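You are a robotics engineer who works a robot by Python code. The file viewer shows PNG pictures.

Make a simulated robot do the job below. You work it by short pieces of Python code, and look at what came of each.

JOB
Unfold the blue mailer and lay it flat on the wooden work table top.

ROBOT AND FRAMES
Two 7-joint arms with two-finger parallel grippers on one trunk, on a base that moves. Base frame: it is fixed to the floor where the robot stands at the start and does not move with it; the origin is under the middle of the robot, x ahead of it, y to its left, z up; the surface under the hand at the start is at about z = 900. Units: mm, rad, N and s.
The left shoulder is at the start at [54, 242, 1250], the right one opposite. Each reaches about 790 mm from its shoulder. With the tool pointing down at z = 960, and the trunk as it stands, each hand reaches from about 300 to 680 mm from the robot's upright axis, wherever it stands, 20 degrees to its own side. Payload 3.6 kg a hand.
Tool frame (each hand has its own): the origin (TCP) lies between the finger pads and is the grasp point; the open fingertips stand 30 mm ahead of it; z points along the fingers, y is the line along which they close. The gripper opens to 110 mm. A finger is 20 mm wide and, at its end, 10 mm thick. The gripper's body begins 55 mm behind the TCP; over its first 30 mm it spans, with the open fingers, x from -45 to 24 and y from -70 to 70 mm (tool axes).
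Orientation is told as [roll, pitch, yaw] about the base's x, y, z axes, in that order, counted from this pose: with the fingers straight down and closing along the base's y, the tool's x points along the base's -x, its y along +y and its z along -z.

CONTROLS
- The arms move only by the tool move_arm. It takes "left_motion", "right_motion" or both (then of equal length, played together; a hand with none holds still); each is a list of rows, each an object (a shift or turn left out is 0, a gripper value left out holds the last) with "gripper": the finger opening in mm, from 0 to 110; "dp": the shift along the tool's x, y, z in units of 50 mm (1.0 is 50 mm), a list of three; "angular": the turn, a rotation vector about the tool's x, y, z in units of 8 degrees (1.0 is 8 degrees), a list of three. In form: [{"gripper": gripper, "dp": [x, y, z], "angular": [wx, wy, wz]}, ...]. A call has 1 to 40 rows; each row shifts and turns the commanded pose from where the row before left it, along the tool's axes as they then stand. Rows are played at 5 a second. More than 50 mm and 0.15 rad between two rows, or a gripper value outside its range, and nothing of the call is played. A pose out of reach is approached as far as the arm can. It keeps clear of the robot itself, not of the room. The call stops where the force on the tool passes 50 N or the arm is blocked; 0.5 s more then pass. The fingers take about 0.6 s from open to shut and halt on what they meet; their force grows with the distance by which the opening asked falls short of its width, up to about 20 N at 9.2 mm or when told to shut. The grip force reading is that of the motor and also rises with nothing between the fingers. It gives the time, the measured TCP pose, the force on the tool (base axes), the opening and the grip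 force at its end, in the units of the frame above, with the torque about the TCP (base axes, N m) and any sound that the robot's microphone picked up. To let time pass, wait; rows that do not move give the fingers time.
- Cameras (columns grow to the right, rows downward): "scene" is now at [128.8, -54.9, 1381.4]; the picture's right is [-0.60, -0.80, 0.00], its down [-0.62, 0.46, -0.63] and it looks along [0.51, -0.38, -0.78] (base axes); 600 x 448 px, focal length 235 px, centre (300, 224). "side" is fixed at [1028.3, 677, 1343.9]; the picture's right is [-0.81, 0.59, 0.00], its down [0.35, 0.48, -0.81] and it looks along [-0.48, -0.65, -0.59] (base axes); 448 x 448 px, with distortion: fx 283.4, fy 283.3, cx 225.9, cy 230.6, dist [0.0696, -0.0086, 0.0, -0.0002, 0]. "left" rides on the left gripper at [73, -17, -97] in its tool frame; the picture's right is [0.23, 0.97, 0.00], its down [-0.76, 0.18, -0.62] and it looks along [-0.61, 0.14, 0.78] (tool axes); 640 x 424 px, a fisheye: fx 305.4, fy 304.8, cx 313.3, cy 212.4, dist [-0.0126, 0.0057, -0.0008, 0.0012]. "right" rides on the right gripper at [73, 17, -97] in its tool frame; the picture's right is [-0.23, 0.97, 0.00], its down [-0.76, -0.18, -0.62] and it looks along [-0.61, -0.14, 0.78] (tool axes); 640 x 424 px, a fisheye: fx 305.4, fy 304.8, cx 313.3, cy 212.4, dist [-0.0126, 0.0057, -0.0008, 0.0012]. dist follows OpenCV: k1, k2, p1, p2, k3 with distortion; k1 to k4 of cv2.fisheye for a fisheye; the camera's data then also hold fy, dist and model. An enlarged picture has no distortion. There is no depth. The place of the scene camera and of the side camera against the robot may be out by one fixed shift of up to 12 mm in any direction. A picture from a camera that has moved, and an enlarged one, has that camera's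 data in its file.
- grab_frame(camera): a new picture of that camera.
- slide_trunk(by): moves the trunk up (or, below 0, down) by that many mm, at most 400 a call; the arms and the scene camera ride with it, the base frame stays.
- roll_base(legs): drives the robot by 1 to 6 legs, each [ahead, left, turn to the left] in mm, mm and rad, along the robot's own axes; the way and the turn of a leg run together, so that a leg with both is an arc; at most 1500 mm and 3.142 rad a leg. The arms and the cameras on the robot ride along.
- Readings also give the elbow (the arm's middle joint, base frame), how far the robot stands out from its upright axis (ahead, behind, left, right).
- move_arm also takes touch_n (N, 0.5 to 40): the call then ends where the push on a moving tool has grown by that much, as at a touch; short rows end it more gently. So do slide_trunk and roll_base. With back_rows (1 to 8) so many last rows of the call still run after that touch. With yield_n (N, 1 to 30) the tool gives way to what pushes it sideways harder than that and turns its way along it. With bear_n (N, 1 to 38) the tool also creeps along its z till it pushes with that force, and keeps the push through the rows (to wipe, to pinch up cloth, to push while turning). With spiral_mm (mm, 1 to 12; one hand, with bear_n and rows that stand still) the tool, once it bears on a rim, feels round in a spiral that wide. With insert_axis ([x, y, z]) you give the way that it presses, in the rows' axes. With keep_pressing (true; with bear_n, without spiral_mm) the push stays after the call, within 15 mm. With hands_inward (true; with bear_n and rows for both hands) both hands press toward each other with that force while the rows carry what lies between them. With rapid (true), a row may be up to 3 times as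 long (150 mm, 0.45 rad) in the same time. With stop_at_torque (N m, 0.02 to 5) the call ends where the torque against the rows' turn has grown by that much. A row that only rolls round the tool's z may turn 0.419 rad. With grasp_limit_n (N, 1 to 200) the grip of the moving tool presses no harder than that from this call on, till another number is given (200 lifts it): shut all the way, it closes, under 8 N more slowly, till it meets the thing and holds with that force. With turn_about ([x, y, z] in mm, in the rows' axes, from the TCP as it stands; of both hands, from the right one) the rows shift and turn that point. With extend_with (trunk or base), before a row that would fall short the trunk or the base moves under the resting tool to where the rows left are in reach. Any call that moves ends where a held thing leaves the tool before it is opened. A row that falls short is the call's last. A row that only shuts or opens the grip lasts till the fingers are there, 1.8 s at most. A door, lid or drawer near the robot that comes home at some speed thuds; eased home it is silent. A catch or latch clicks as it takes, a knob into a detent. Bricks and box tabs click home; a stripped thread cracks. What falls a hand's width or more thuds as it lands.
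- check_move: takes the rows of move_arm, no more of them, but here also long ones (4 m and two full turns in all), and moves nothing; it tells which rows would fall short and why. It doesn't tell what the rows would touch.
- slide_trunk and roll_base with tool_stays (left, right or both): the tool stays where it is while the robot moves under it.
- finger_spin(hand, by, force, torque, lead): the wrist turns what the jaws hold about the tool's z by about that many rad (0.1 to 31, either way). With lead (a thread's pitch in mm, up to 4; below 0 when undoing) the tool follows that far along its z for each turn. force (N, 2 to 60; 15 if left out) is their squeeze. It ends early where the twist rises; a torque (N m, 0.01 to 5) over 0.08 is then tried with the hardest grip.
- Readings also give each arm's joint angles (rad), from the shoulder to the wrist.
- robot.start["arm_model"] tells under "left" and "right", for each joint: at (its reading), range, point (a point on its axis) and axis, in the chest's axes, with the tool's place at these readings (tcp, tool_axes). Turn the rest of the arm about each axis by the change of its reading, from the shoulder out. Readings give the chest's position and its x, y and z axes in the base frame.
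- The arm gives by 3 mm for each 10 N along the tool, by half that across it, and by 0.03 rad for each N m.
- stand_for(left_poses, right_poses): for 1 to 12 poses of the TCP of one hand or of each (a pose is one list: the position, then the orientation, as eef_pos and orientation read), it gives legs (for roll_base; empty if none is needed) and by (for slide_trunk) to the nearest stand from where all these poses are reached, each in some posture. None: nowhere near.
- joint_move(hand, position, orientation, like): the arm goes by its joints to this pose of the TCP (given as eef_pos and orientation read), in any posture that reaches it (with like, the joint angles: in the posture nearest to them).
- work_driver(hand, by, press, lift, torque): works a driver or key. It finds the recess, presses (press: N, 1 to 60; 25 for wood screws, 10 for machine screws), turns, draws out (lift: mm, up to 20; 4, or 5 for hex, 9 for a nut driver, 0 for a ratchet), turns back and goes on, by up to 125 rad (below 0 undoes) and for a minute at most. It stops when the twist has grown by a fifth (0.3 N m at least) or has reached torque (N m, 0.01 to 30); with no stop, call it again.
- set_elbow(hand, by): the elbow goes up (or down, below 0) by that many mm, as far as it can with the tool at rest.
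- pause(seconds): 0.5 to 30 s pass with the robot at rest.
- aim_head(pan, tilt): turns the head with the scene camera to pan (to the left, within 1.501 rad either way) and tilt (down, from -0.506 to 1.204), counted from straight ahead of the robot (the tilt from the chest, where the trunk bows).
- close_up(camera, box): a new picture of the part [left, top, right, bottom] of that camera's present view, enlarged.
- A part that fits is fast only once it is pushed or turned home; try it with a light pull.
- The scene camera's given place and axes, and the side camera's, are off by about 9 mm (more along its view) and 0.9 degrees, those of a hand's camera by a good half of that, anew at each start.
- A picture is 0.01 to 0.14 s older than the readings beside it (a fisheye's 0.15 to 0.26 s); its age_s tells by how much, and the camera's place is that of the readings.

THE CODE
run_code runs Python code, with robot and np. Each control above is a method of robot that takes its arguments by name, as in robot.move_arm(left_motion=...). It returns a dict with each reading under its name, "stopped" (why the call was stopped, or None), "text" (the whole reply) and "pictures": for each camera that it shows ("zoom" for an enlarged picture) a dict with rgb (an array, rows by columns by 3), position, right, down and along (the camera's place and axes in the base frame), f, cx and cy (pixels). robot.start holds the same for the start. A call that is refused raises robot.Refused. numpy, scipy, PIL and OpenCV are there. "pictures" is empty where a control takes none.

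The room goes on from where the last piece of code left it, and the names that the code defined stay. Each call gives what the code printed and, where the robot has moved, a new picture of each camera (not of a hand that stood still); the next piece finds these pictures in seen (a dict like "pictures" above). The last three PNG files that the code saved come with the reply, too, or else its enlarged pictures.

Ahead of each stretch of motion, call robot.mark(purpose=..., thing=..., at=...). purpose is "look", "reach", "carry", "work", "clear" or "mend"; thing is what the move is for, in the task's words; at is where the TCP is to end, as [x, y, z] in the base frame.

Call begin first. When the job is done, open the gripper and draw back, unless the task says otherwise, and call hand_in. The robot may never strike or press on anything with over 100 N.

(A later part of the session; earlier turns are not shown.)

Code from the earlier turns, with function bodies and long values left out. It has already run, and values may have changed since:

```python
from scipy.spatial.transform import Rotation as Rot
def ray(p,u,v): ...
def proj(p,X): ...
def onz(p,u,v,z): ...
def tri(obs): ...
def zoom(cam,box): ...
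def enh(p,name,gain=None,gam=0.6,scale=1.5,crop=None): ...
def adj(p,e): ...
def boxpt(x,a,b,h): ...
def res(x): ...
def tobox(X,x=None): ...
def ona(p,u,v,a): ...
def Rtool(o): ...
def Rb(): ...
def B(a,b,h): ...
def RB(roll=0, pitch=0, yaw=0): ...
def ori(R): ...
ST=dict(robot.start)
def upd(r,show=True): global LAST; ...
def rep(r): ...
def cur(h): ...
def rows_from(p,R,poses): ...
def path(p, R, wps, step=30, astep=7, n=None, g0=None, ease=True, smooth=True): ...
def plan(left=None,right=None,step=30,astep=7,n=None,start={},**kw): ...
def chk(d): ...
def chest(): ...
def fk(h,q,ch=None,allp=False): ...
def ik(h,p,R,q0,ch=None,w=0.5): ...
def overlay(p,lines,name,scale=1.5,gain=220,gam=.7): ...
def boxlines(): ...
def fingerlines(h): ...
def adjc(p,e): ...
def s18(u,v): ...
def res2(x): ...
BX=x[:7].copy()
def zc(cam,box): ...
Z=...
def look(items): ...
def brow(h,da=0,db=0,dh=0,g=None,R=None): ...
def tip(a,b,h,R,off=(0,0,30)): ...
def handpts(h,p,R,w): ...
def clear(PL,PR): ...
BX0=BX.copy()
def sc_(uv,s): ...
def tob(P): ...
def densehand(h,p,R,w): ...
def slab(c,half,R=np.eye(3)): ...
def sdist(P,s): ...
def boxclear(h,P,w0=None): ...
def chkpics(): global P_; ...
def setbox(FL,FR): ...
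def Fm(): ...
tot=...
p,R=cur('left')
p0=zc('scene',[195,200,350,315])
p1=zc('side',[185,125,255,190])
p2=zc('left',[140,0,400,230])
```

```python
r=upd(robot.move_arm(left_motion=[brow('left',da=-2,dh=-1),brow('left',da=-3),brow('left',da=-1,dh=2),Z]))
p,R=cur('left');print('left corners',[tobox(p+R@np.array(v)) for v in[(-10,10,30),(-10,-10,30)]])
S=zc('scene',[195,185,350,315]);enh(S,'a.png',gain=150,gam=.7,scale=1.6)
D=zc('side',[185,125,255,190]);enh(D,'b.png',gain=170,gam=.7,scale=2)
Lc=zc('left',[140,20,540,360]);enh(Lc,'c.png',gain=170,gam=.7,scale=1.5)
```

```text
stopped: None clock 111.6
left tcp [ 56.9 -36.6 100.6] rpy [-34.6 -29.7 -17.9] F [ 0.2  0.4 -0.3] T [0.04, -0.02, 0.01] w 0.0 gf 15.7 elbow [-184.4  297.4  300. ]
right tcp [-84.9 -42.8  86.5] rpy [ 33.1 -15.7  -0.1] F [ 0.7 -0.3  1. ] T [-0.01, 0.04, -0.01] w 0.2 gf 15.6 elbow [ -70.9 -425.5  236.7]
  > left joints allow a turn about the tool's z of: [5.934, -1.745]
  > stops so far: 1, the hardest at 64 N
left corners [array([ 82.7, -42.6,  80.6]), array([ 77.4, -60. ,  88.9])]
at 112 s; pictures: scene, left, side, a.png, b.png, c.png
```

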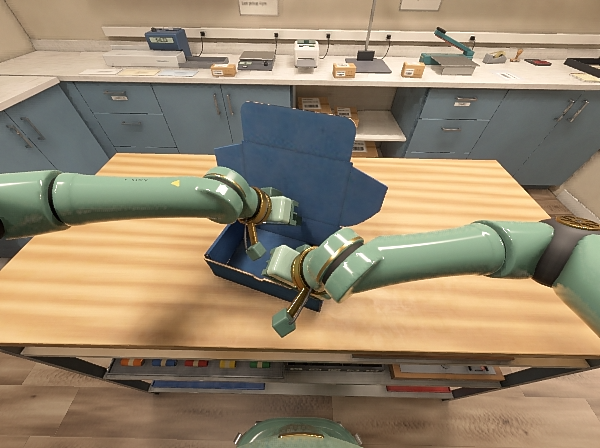

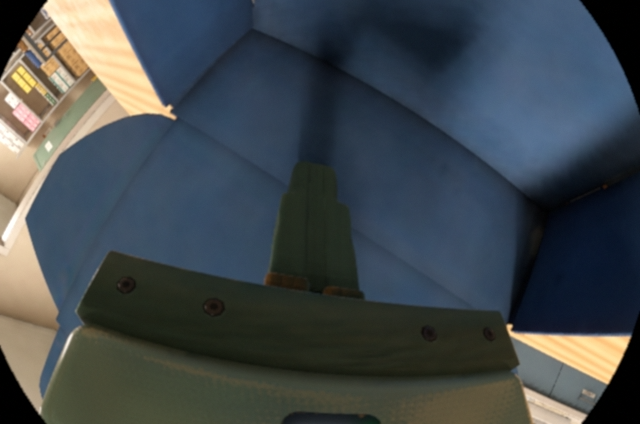

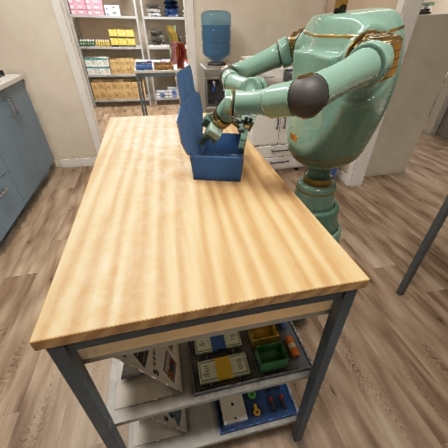

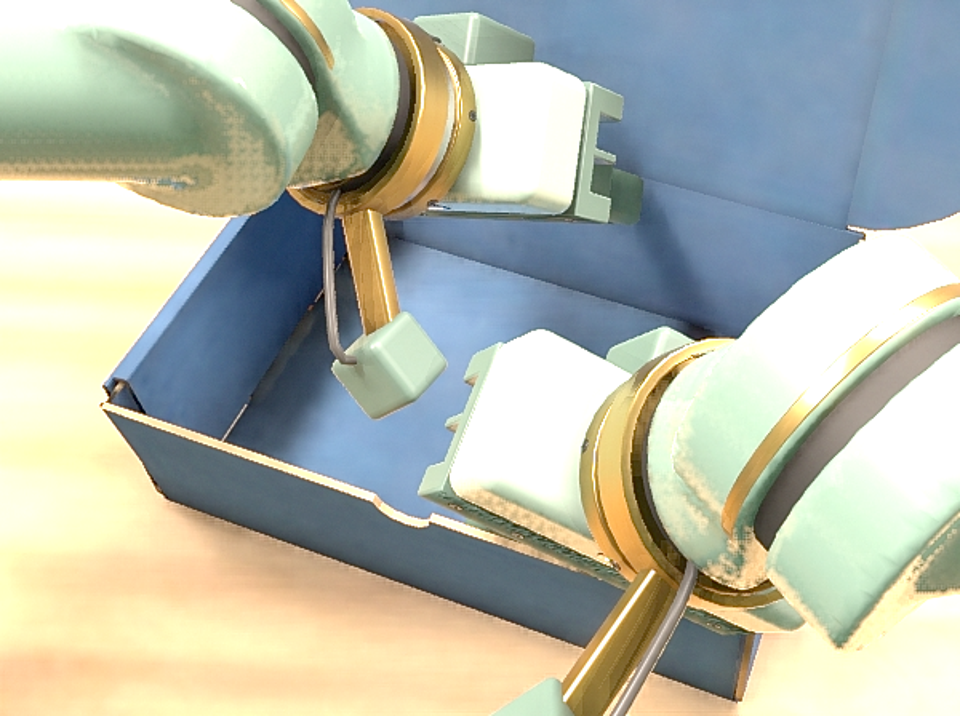

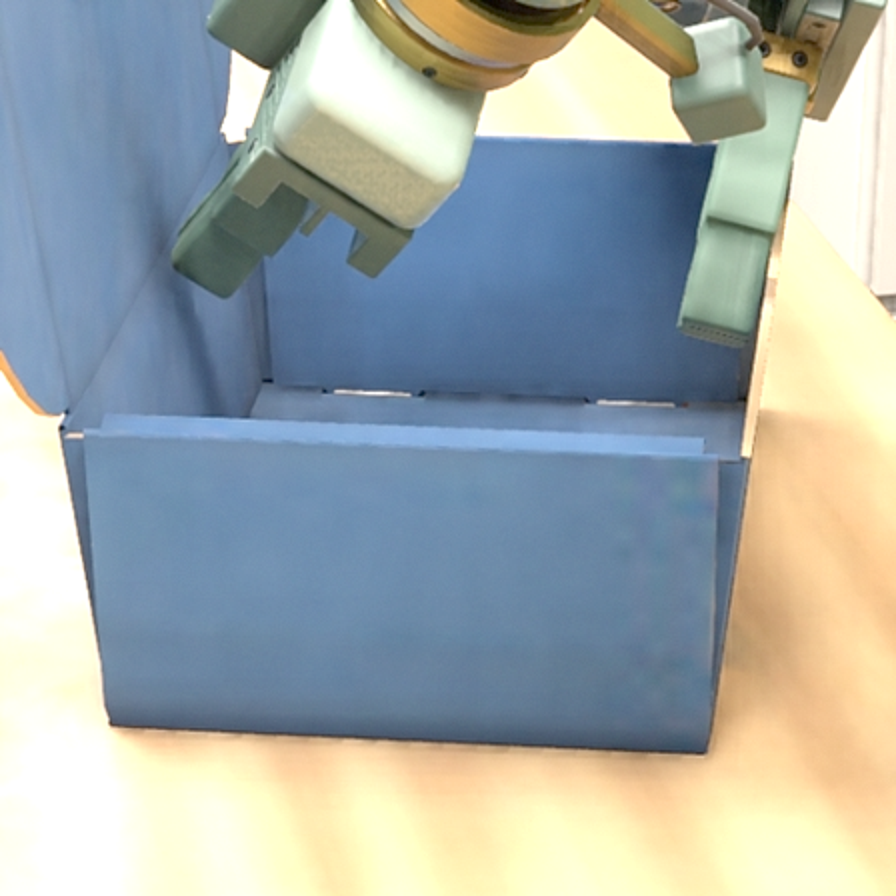

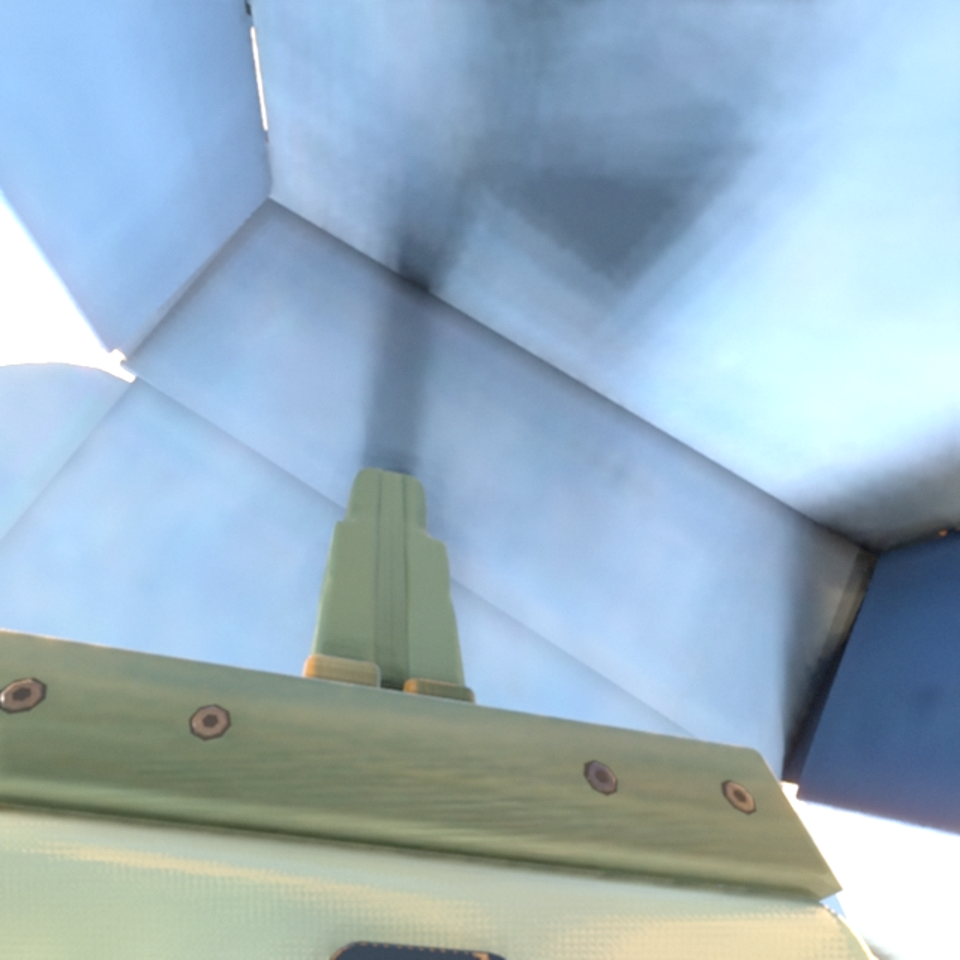

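```python
BXh=BX.copy()
setbox(onz(S,*sc_((165,497),1.6),900),onz(S,*sc_((740,702),1.6),900))
X,e=tri([(S,*sc_((848,229),1.6)),(Lc,*sc_((135,378),1.5))]);print('crease R',tobox(X),e)
X,e=tri([(D,*sc_((67,416),2)),(Lc,*sc_((798,798),1.5))]);print('crease L',tobox(X),e)
p,R=cur('left');print('left corners',[tobox(p+R@np.array(v)) for v in[(-10,10,30),(-10,-10,30)]])
print('in left cam',proj(Lc,[p+R@np.array(v) for v in[(-10,10,30),(-10,-10,30),(10,10,30),(10,-10,30)]])*1.5)
print('in scene',proj(S,[p+R@np.array(v) for v in[(-10,10,30),(-10,-10,30),(10,10,30),(10,-10,30)]])*1.6)
print('front top',tobox(onz(S,*sc_((103,405),1.6),980)))
rep(LAST)
p,R=cur('right');print('right tip',tobox(p+30*R[:,2]))
```

```text
width 251.5 centre in start-box frame [-17.   62.9   0. ] yaw -18.8
crease R [  87.6 -114.1   85.5] [1.9 1.9]
crease L [ 90.4 123.2  83.6] [0.4 0.4]
left corners [array([ 89. , -12.3,  80.6]), array([ 86.8, -30.4,  88.9])]
in left cam [[405.  530.6]
 [341.3 517.4]
 [423.3 475.1]
 [354.6 459.6]]
in scene [[615.5 167.7]
 [653.6 168.4]
 [609.3 213.1]
 [647.5 214.8]]
front top [-89.9 123.7  80. ]
stopped: None clock 111.6
left tcp [ 62.6 -10.9 100.6] rpy [-29.2 -35.   -7.8] F [ 0.2  0.4 -0.3] T [0.04, -0.02, 0.01] w 0.0 gf 15.7 elbow [-233.4  275.7  300. ]
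right tcp [-76.  -41.8  86.5] rpy [ 35.  -10.    8.4] F [ 0.8 -0.1  1. ] T [-0.02, 0.04, -0.01] w 0.2 gf 15.6 elbow [   4.7 -416.1  236.7]
  > left joints allow a turn about the tool's z of: [5.934, -1.745]
  > stops so far: 1, the hardest at 64 N
right tip [-70.7 -24.9  62.3]
at 112 s; pictures: none, as the robot has not moved
```

```python
def hrow(h,da):
    c,s=np.cos(BXh[2]-BX[2]),np.sin(BXh[2]-BX[2]);return brow(h,da=da*c,db=da*s)
r=upd(robot.move_arm(left_motion=[hrow('left',2.4)]*6+[Z]*3,right_motion=[hrow('right',-1.7)]*6+[Z]*3))
for k in range(6):
    s=min(2.0,(47.3-Fm())/3.4)
    if s<0.2 or r['stopped']: break
    F0=Fm()
    r=upd(robot.move_arm(left_motion=[hrow('left',s/2)]*2+[Z]*5,right_motion=[hrow('right',-s/2)]*2+[Z]*5),False)
    print(round(s,2),r['stopped'],round(Fm(),1),tobox(r['left_eef_pos'])[0]-tobox(r['right_eef_pos'])[0],[l for l in r['text'].split('\n') if 'sound' in l.lower() or 'heard' in l.lower()])
    if Fm()<F0-2: break
rep(r)
p0=zc('scene',[200,225,255,285]);enh(p0,'a.png',gain=150,gam=.7,scale=1.5)
p1=zc('side',[185,125,255,190]);enh(p1,'b.png',gain=170,gam=.7,scale=2)
p2=zc('left',[215,0,285,60]);enh(p2,'c.png',gain=150,gam=.7,scale=1.5)
```

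```text
stopped: None clock 113.5
left tcp [ 68.6 -11.   99. ] rpy [-29.8 -33.6  -8.2] F [-25.   -2.8   3.7] T [-0.1, 0.37, -0.27] w 0.0 gf 15.6 elbow [-233.9  273.5  302.9]
right tcp [-75.3 -43.4  86.4] rpy [ 34.9 -11.    8.4] F [23.8  4.5  0.3] T [0.0, -0.08, -0.03] w 0.2 gf 15.6 elbow [   7.4 -413.4  236.7]
  > left joints allow a turn about the tool's z of: [5.934, -1.745]
  > right joints allow a turn about the tool's z of: [1.047, -6.283]
  > stops so far: 1, the hardest at 64 N
2.0 None 33.7 144.29704482442946 []
2.0 None 35.5 144.323418337812 []
2.0 None 39.0 146.10974437958674 []
2.0 None 45.5 146.3258617388252 []
0.53 None 46.9 143.7629779713718 []
stopped: None clock 121.0
left tcp [ 68.1 -12.1  98.5] rpy [-30.1 -32.5  -8.4] F [-45.9  -4.    5.9] T [-0.11, 0.69, -0.49] w 0.0 gf 16.4 elbow [-229.   270.1  306.6]
right tcp [-75.7 -46.4  86.5] rpy [ 35.  -12.2   8.3] F [46.6  4.8  1.9] T [0.01, -0.1, -0.03] w 0.2 gf 15.4 elbow [   4.1 -412.3  235.3]
  > left joints allow a turn about the tool's z of: [6.109, -1.745]
  > right joints allow a turn about the tool's z of: [1.047, -6.283]
  > stops so far: 1, the hardest at 64 N
at 121 s; pictures: scene, left, side, a.png, b.png, c.png
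```

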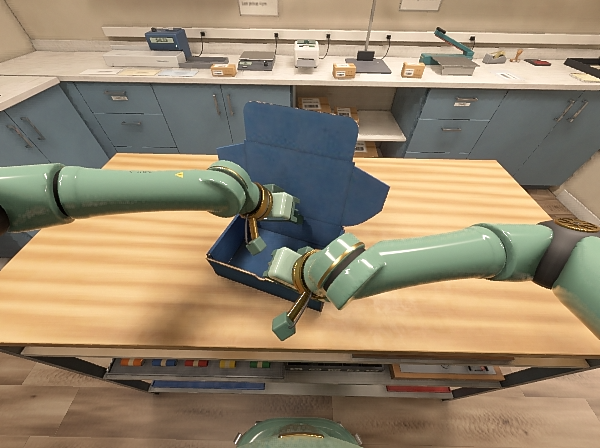

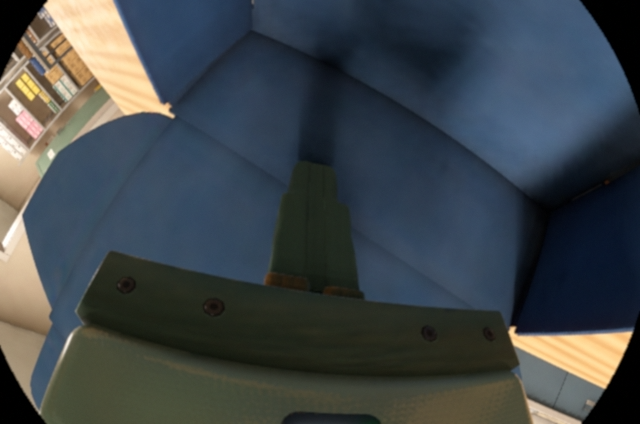

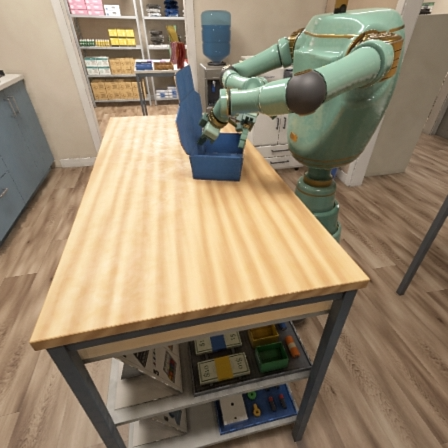

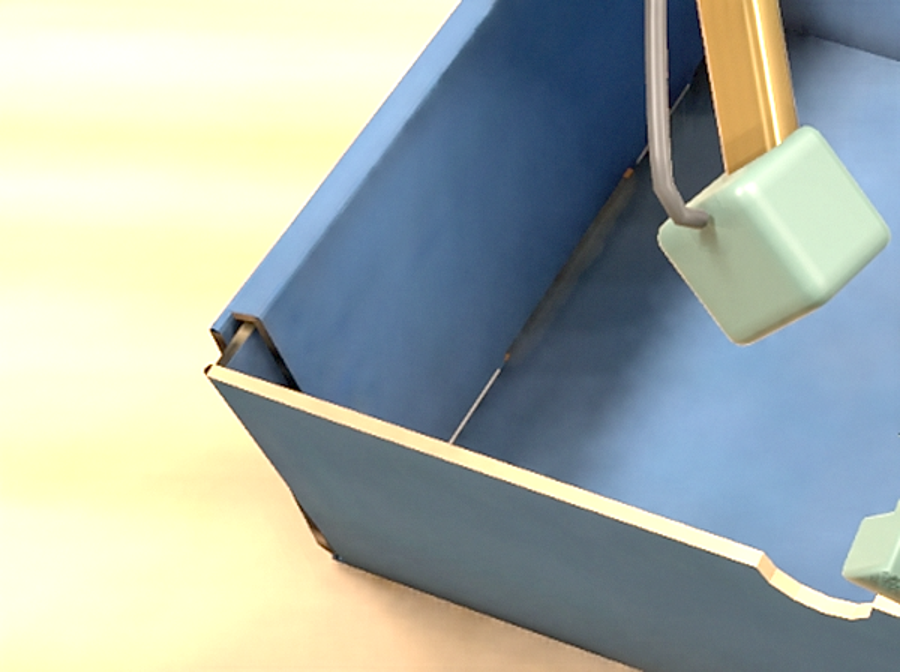

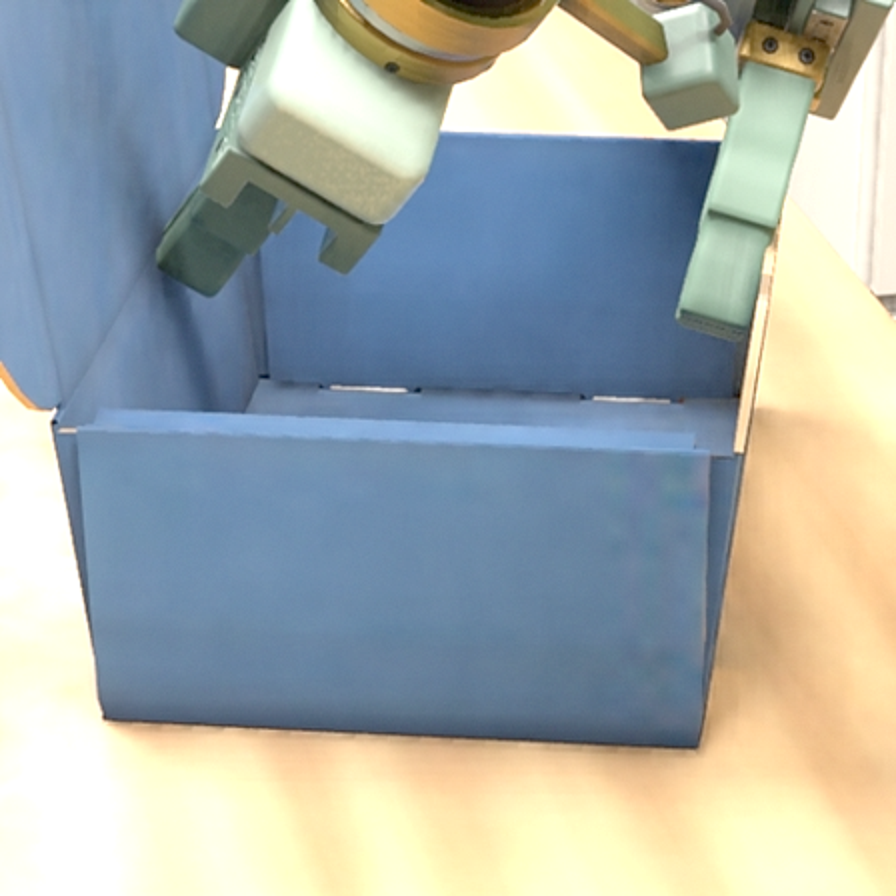

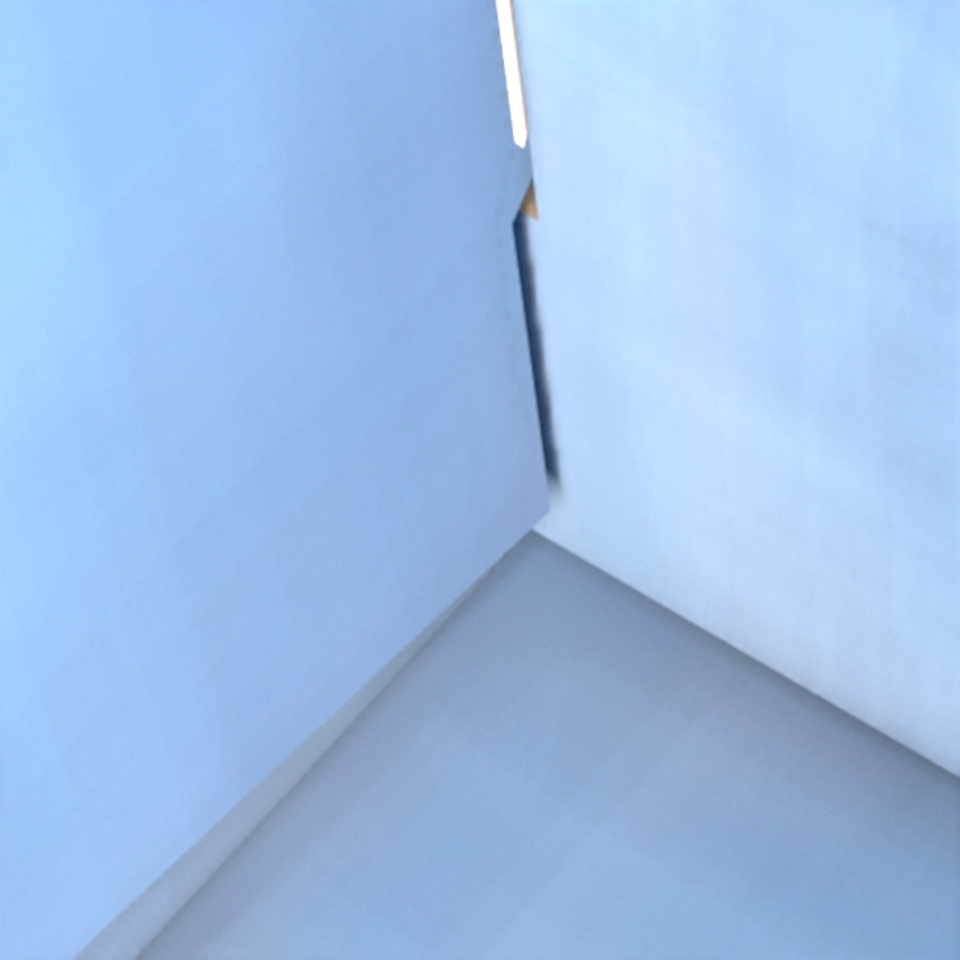

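```python
def snd(r): return [l for l in r['text'].split('\n') if 'sound' in l.lower() or 'heard' in l.lower()]
for k in range(4):
    s=min(0.8,(48.4-Fm())/3.6)
    if s>=0.15: r=upd(robot.move_arm(left_motion=[hrow('left',s/2)]*2+[Z]*28,right_motion=[hrow('right',-s/2)]*2+[Z]*28),False)
    else: r=upd(robot.pause(seconds=6),False)
    print(round(s,2),r['stopped'],round(Fm(),1),snd(r))
    if r['stopped'] or Fm()<42: break
p0=zc('scene',[200,225,255,285]);enh(p0,'a.png',gain=150,gam=.7,scale=1.5)
p1=zc('side',[200,140,245,165]);enh(p1,'b.png',gain=170,gam=.7,scale=2)
p2=zc('left',[225,0,285,40]);enh(p2,'c.png',gain=150,gam=.7,scale=1.5)
```

```text
0.43 None 48.7 []
-0.09 None 49.3 []
-0.24 None 49.3 []
-0.24 None 48.8 []
at 145 s; pictures: scene, side, a.png, b.png, c.png
```

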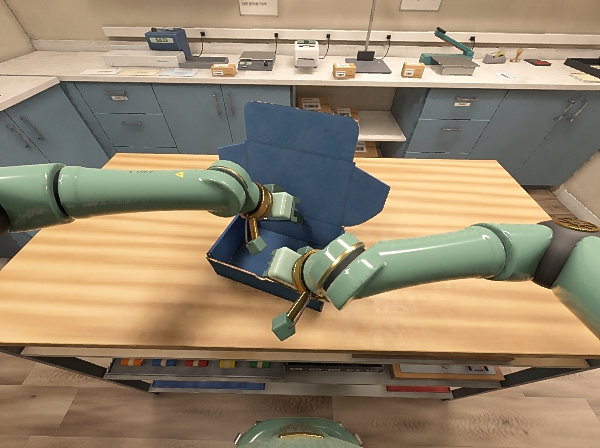

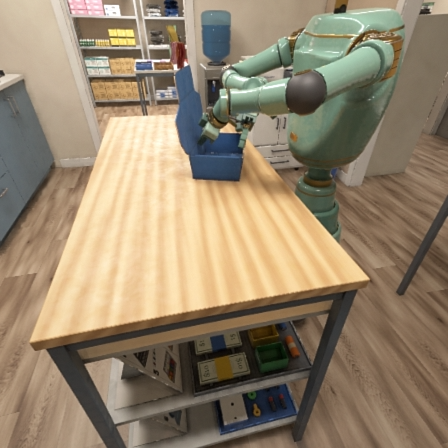

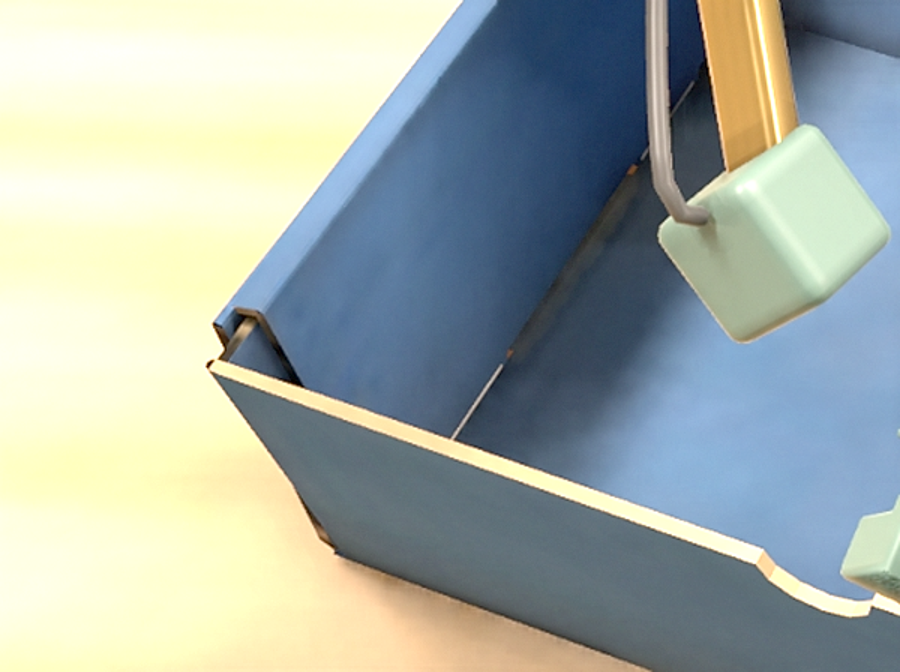

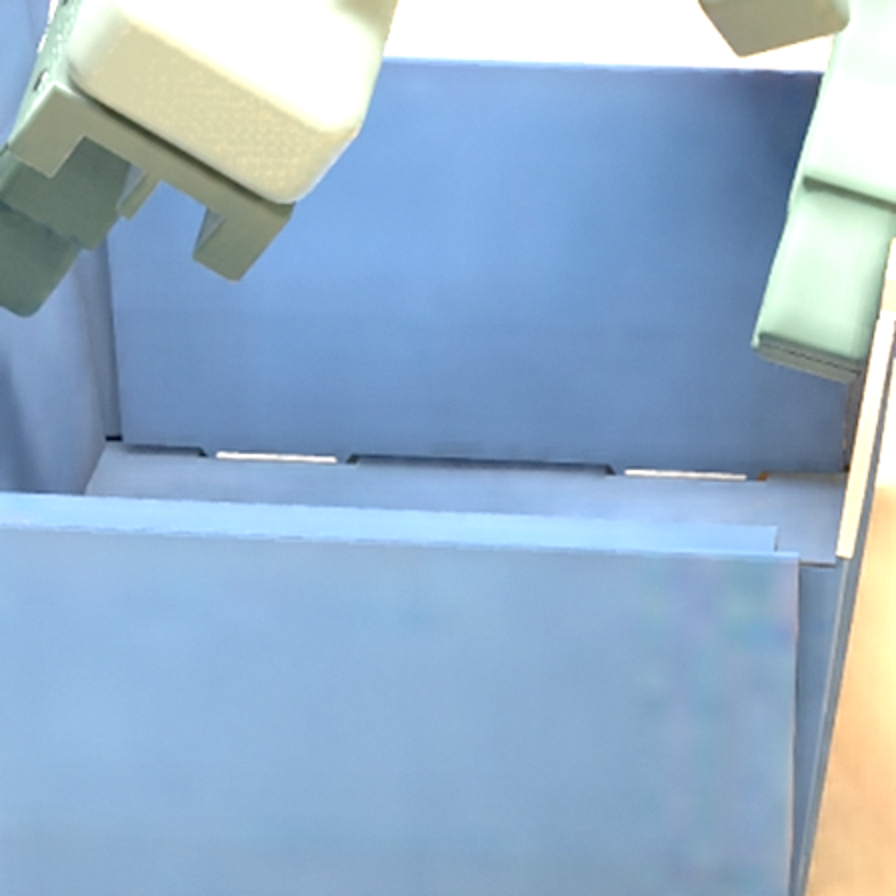

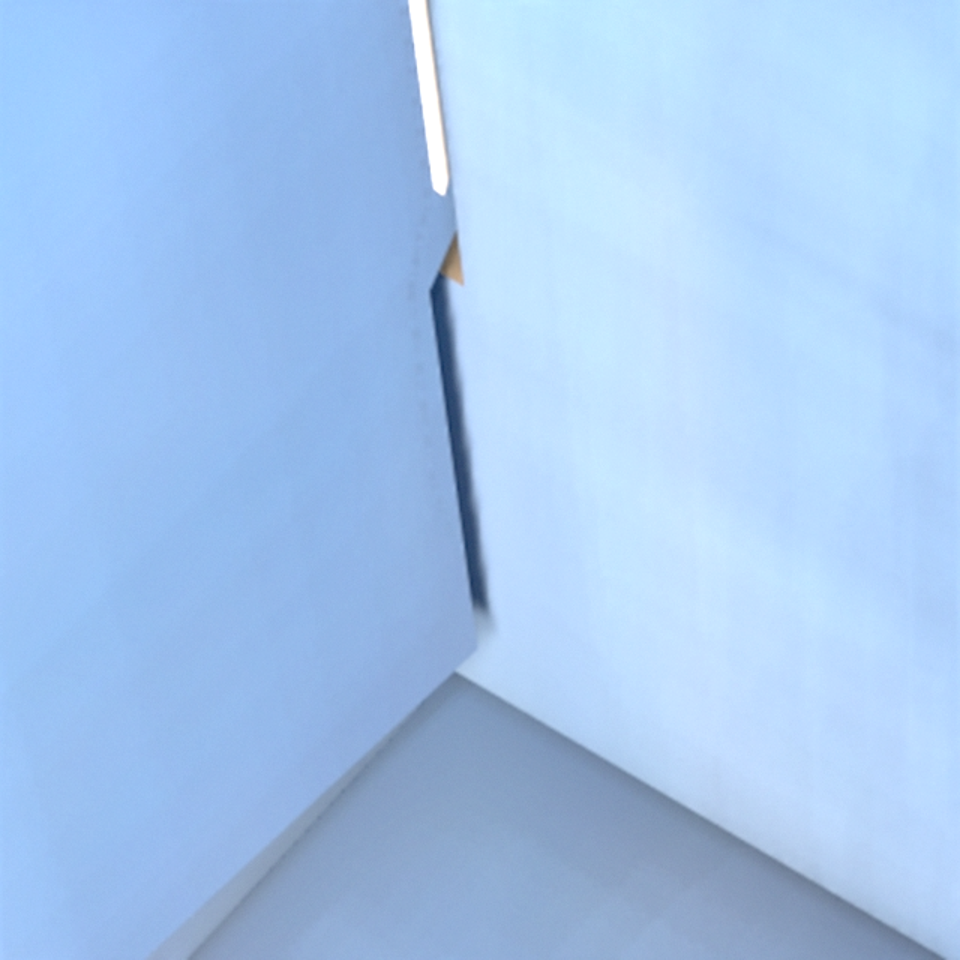

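```python
def onb(p,u,v,b):
    o,d=ray(p,u,v);ob=tobox(o);db=tobox(o+d)-ob;return ob+db*(b-ob[1])/db[1]
np.set_printoptions(precision=2)
X=tobox(onz(p2,*sc_((464,286),1.5),902.7));print('slot end',X)
for n_,uv in dict(root=(431,291),tabfloor=(457,232),ribend=(441,194),ribtop=(426,120),ribbot=(442,120),floor=(445,120),wallend=(477,651)).items(): print(n_,onb(p2,*sc_(uv,1.5),X[1]))
np.set_printoptions(precision=1)
def gauge(name):
    p=zc('left',[232,0,272,40]);enh(p,name,gain=150,gam=.7,scale=1.5);return p
g0=gauge('a.png')
r=upd(robot.pause(seconds=30),False);print(Fm(),r['stopped'],snd(r))
g1=gauge('b.png')
```

```text
slot end [  62.49 -121.6     2.7 ]
root [  61.67 -121.6     4.9 ]
tabfloor [  60.28 -121.6     2.68]
ribend [  58.43 -121.6     3.39]
ribtop [  55.4  -121.6     3.69]
ribbot [  55.84 -121.6     2.68]
floor [  55.92 -121.6     2.49]
wallend [  77.78 -121.6     5.26]
49.418721148973496 None []
at 175 s; pictures: scene, side, a.png, b.png
```

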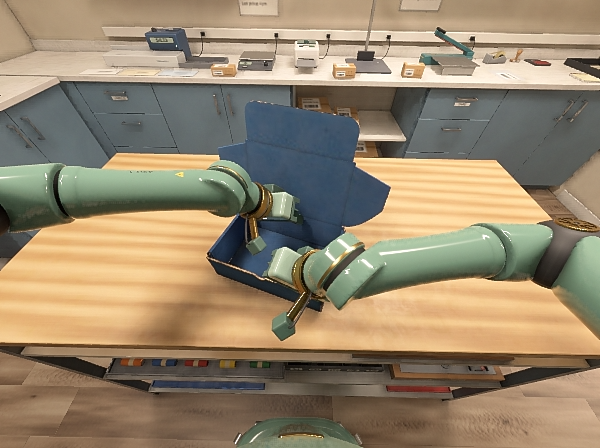

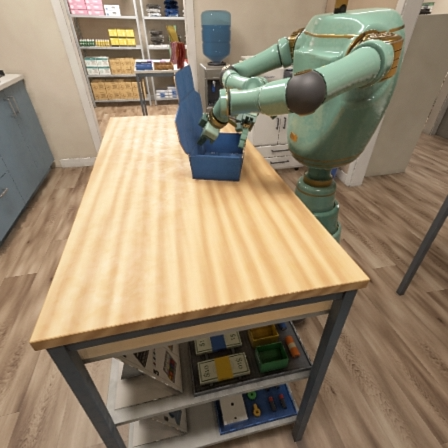

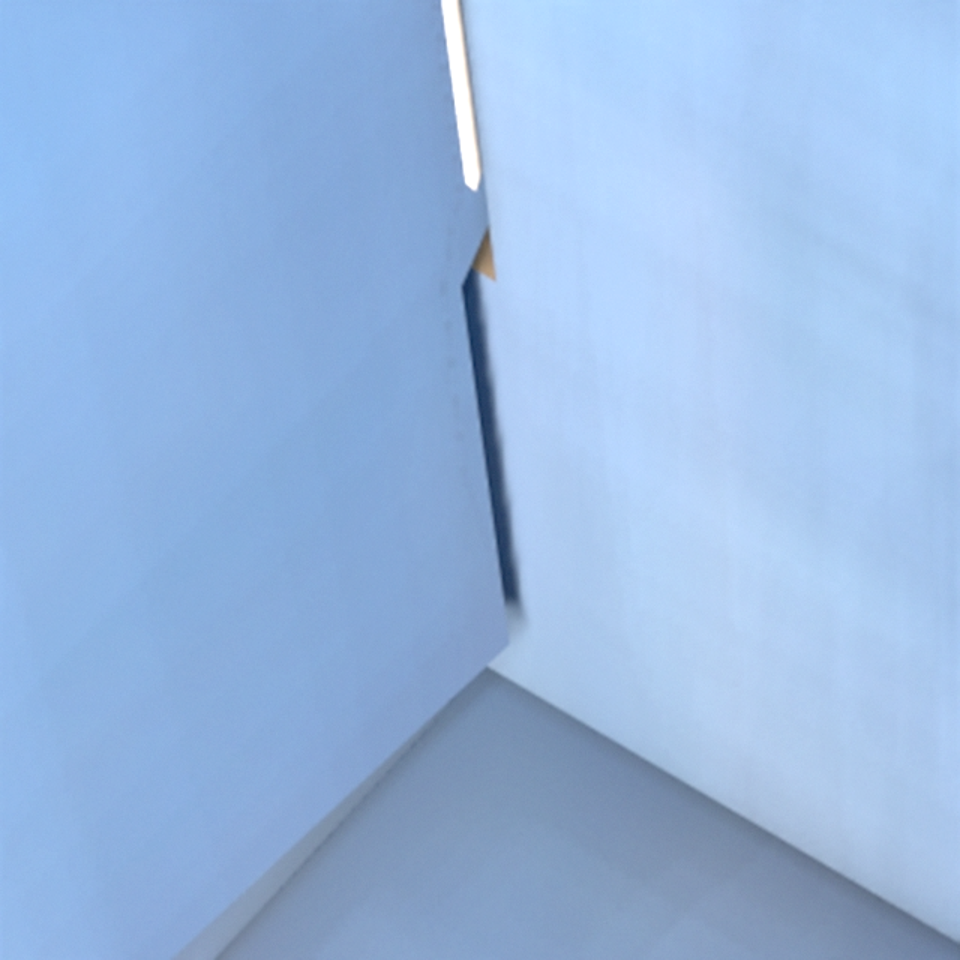

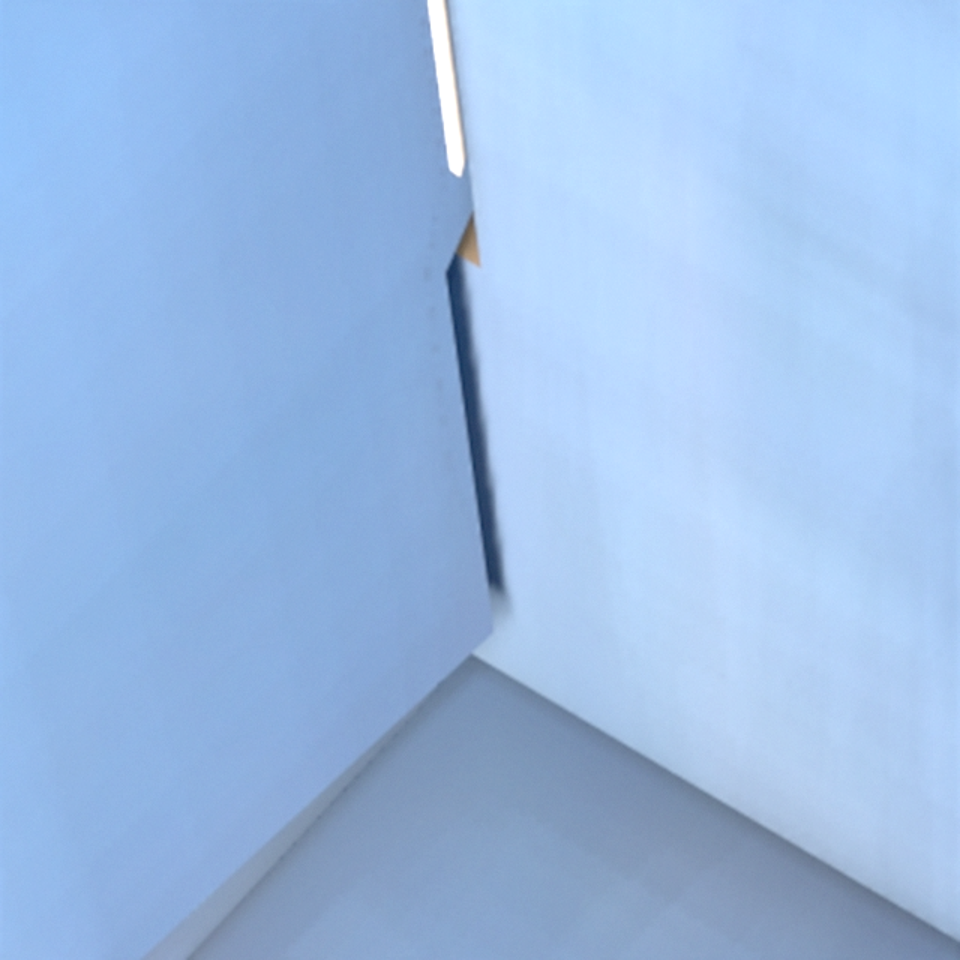

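```python
for k in range(3):
    r=upd(robot.pause(seconds=30),False);print(round(Fm(),1),r['stopped'],snd(r))
    if r['stopped'] or Fm()<44: break
rep(r)
g1=gauge('a.png')
p1=zc('side',[185,125,255,190]);enh(p1,'b.png',gain=170,gam=.7,scale=2)
```

```text
48.1 None []
48.2 None []
47.4 None []
stopped: None clock 265.1
left tcp [ 69.7 -11.9  98.8] rpy [-30.  -32.6  -8.2] F [-46.7  -3.2   6. ] T [-0.12, 0.72, -0.43] w 0.0 gf 16.0 elbow [-230.8  270.   303.6]
right tcp [-77.1 -45.5  87.1] rpy [ 35.  -12.5   8.3] F [47.1  4.9  1.5] T [0.03, -0.2, -0.13] w 0.2 gf 15.5 elbow [   5.3 -414.7  233.5]
  > stops so far: 1, the hardest at 64 N
at 265 s; pictures: scene, side, a.png, b.png
```

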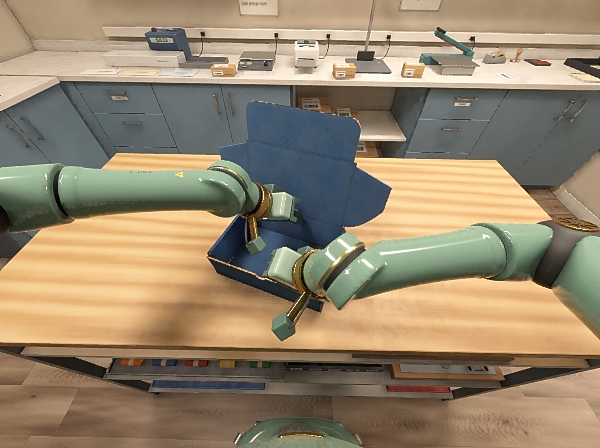

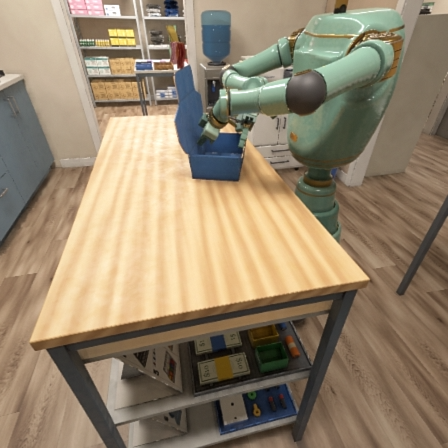

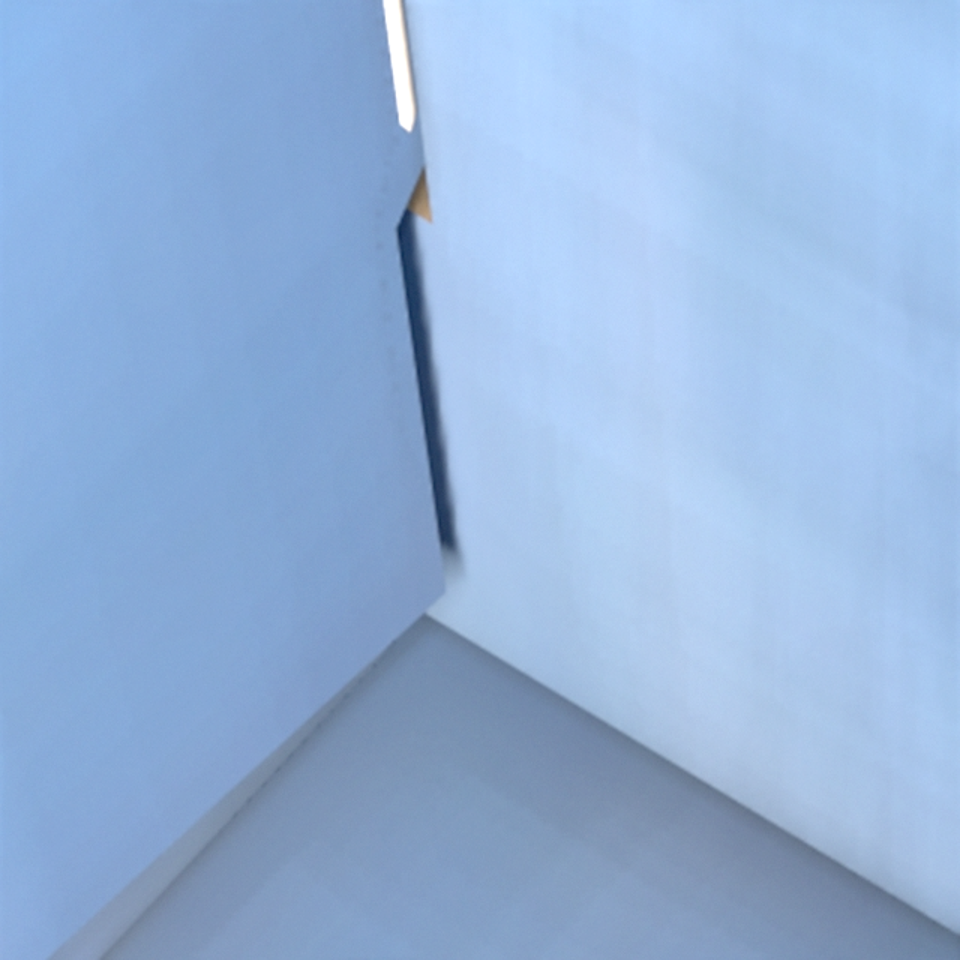

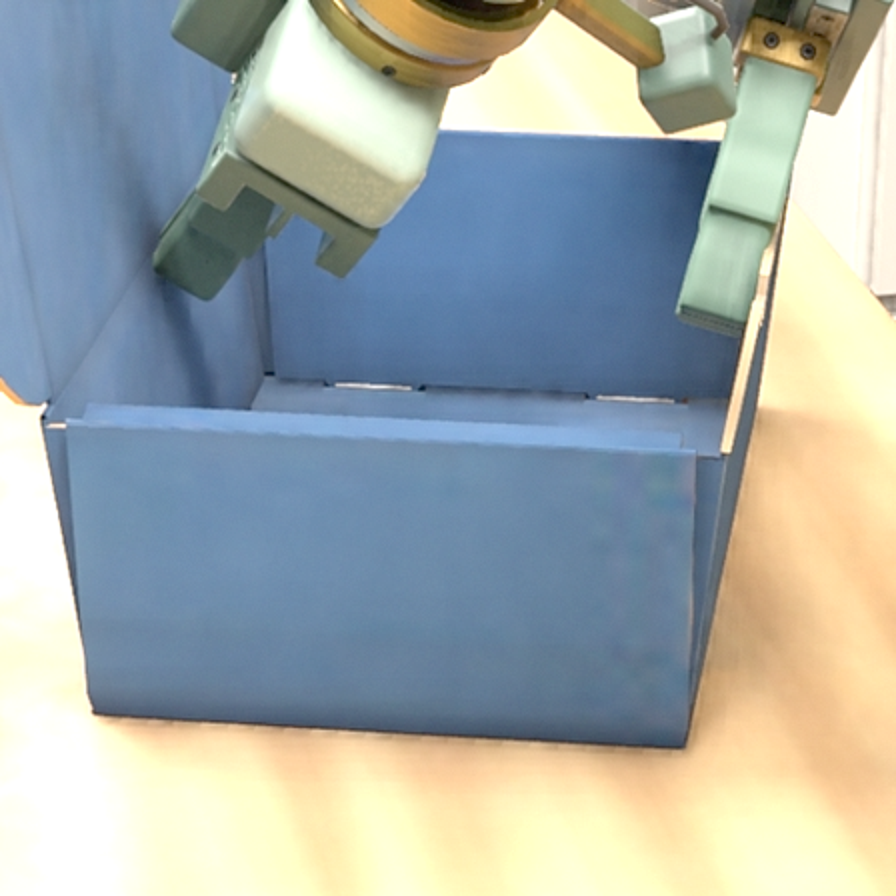

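```python
robot.mark(purpose='mend',thing="blue mailer (turn it back square)",at=[float(v) for v in cur('right')[0]])
r=upd(robot.move_arm(left_motion=[hrow('left',-3.2)]*4,right_motion=[hrow('right',3.0)]*4))
S=zc('scene',[195,185,350,320]);enh(S,'a.png',gain=150,gam=.7,scale=1.6)
```

```text
stopped: None clock 266.2
left tcp [ 66.7 -10.3  98.5] rpy [-29.5 -33.9  -8. ] F [-15.9  -2.2   0.1] T [-0.05, 0.22, -0.17] w 0.0 gf 15.3 elbow [-234.7  273.7  298.5]
right tcp [-77.3 -44.5  86.9] rpy [ 35.  -10.9   8.4] F [17.6 -0.2  6.4] T [0.01, 0.01, 0.02] w 0.2 gf 15.5 elbow [   4.  -411.4  236.4]
  > left joints allow a turn about the tool's z of: [5.934, -1.745]
  > right joints allow a turn about the tool's z of: [1.047, -6.283]
  > stops so far: 1, the hardest at 64 N
at 266 s; pictures: scene, side, a.png
```

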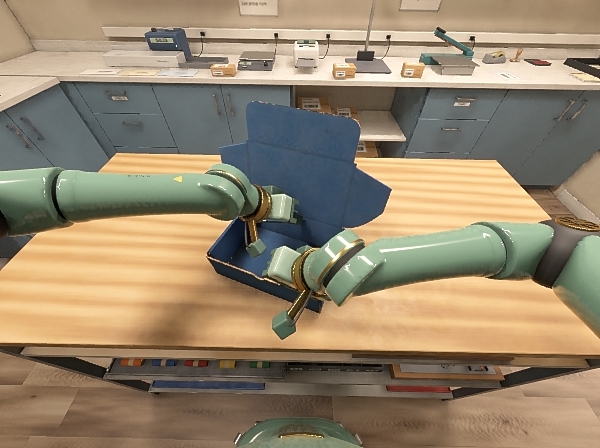

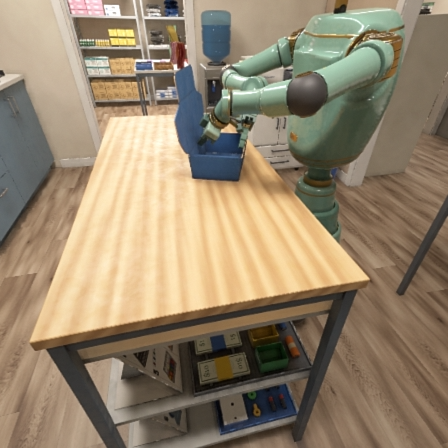

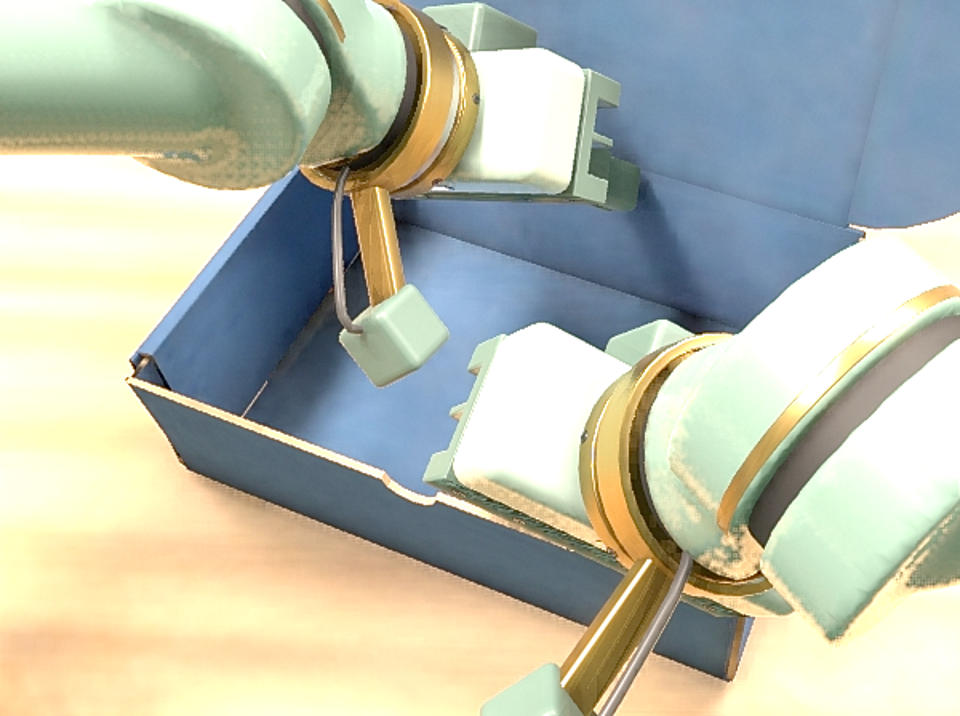

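```python
setbox(onz(S,*sc_((186,468),1.6),900),onz(S,*sc_((730,681),1.6),900))
c0=np.array([BX[0],BX[1],0]);c1=boxpt(BX0,0,12,0)*[1,1,0];dyaw=BX0[2]-BX[2]
pl,Rl=cur('left');pr,Rr=cur('right');n=10
v=np.minimum(1,np.minimum((np.arange(n)+.8)/2.5,(n-np.arange(n)-.2)/2.5));U=np.cumsum(v)/v.sum()
def rigid(p,R,u,dl):
    Q=Rot.from_euler('z',dyaw*u).as_matrix();return (c0+(c1-c0)*u+Q@(p+Rb()@dl-c0),Q@R,None)
PL=[rigid(pl,Rl,u,np.array([-1.2,0,0.5])) for u in np.r_[0,U]];PR=[rigid(pr,Rr,u,np.array([1.2,0,2.])) for u in np.r_[0,U]]
d=dict(left_motion=rows_from(pl,Rl,PL),right_motion=rows_from(pr,Rr,PR));t=robot.check_move(**d)['text'];print(t,clear(PL,PR)[:,0])
if 'every row' in t:
    robot.mark(purpose='mend',thing="blue mailer (turn it back square)",at=[float(v) for v in PR[-1][0]])
    r=upd(robot.move_arm(**d))
    S=zc('scene',[220,185,390,310]);enh(S,'a.png',gain=150,gam=.7,scale=1.6)
```

```text
width 251.3 centre in start-box frame [-16.5  58.8   0. ] yaw -20.6
every row is in reach [24.6 24.6 24.6 24.6 24.6 24.6 24.6 24.6 24.6 24.6 24.6]
stopped: None clock 268.8
left tcp [ 96.3 -18.9 100.4] rpy [-13.1 -43.1  18.4] F [-7.9 -3.6  1.2] T [-0.04, 0.09, -0.12] w 0.0 gf 15.7 elbow [-212.6  236.8  282.4]
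right tcp [ -27.1 -102.6   87.4] rpy [36.4  2.9 26.4] F [6.2 3.3 1. ] T [0.03, -0.06, -0.16] w 0.2 gf 15.5 elbow [  16.2 -498.9  270.7]
  > left joints allow a turn about the tool's z of: [5.934, -1.92]
  > right joints allow a turn about the tool's z of: [1.396, -5.76]
  > stops so far: 1, the hardest at 64 N
at 269 s; pictures: scene, right, left, side, a.png
```

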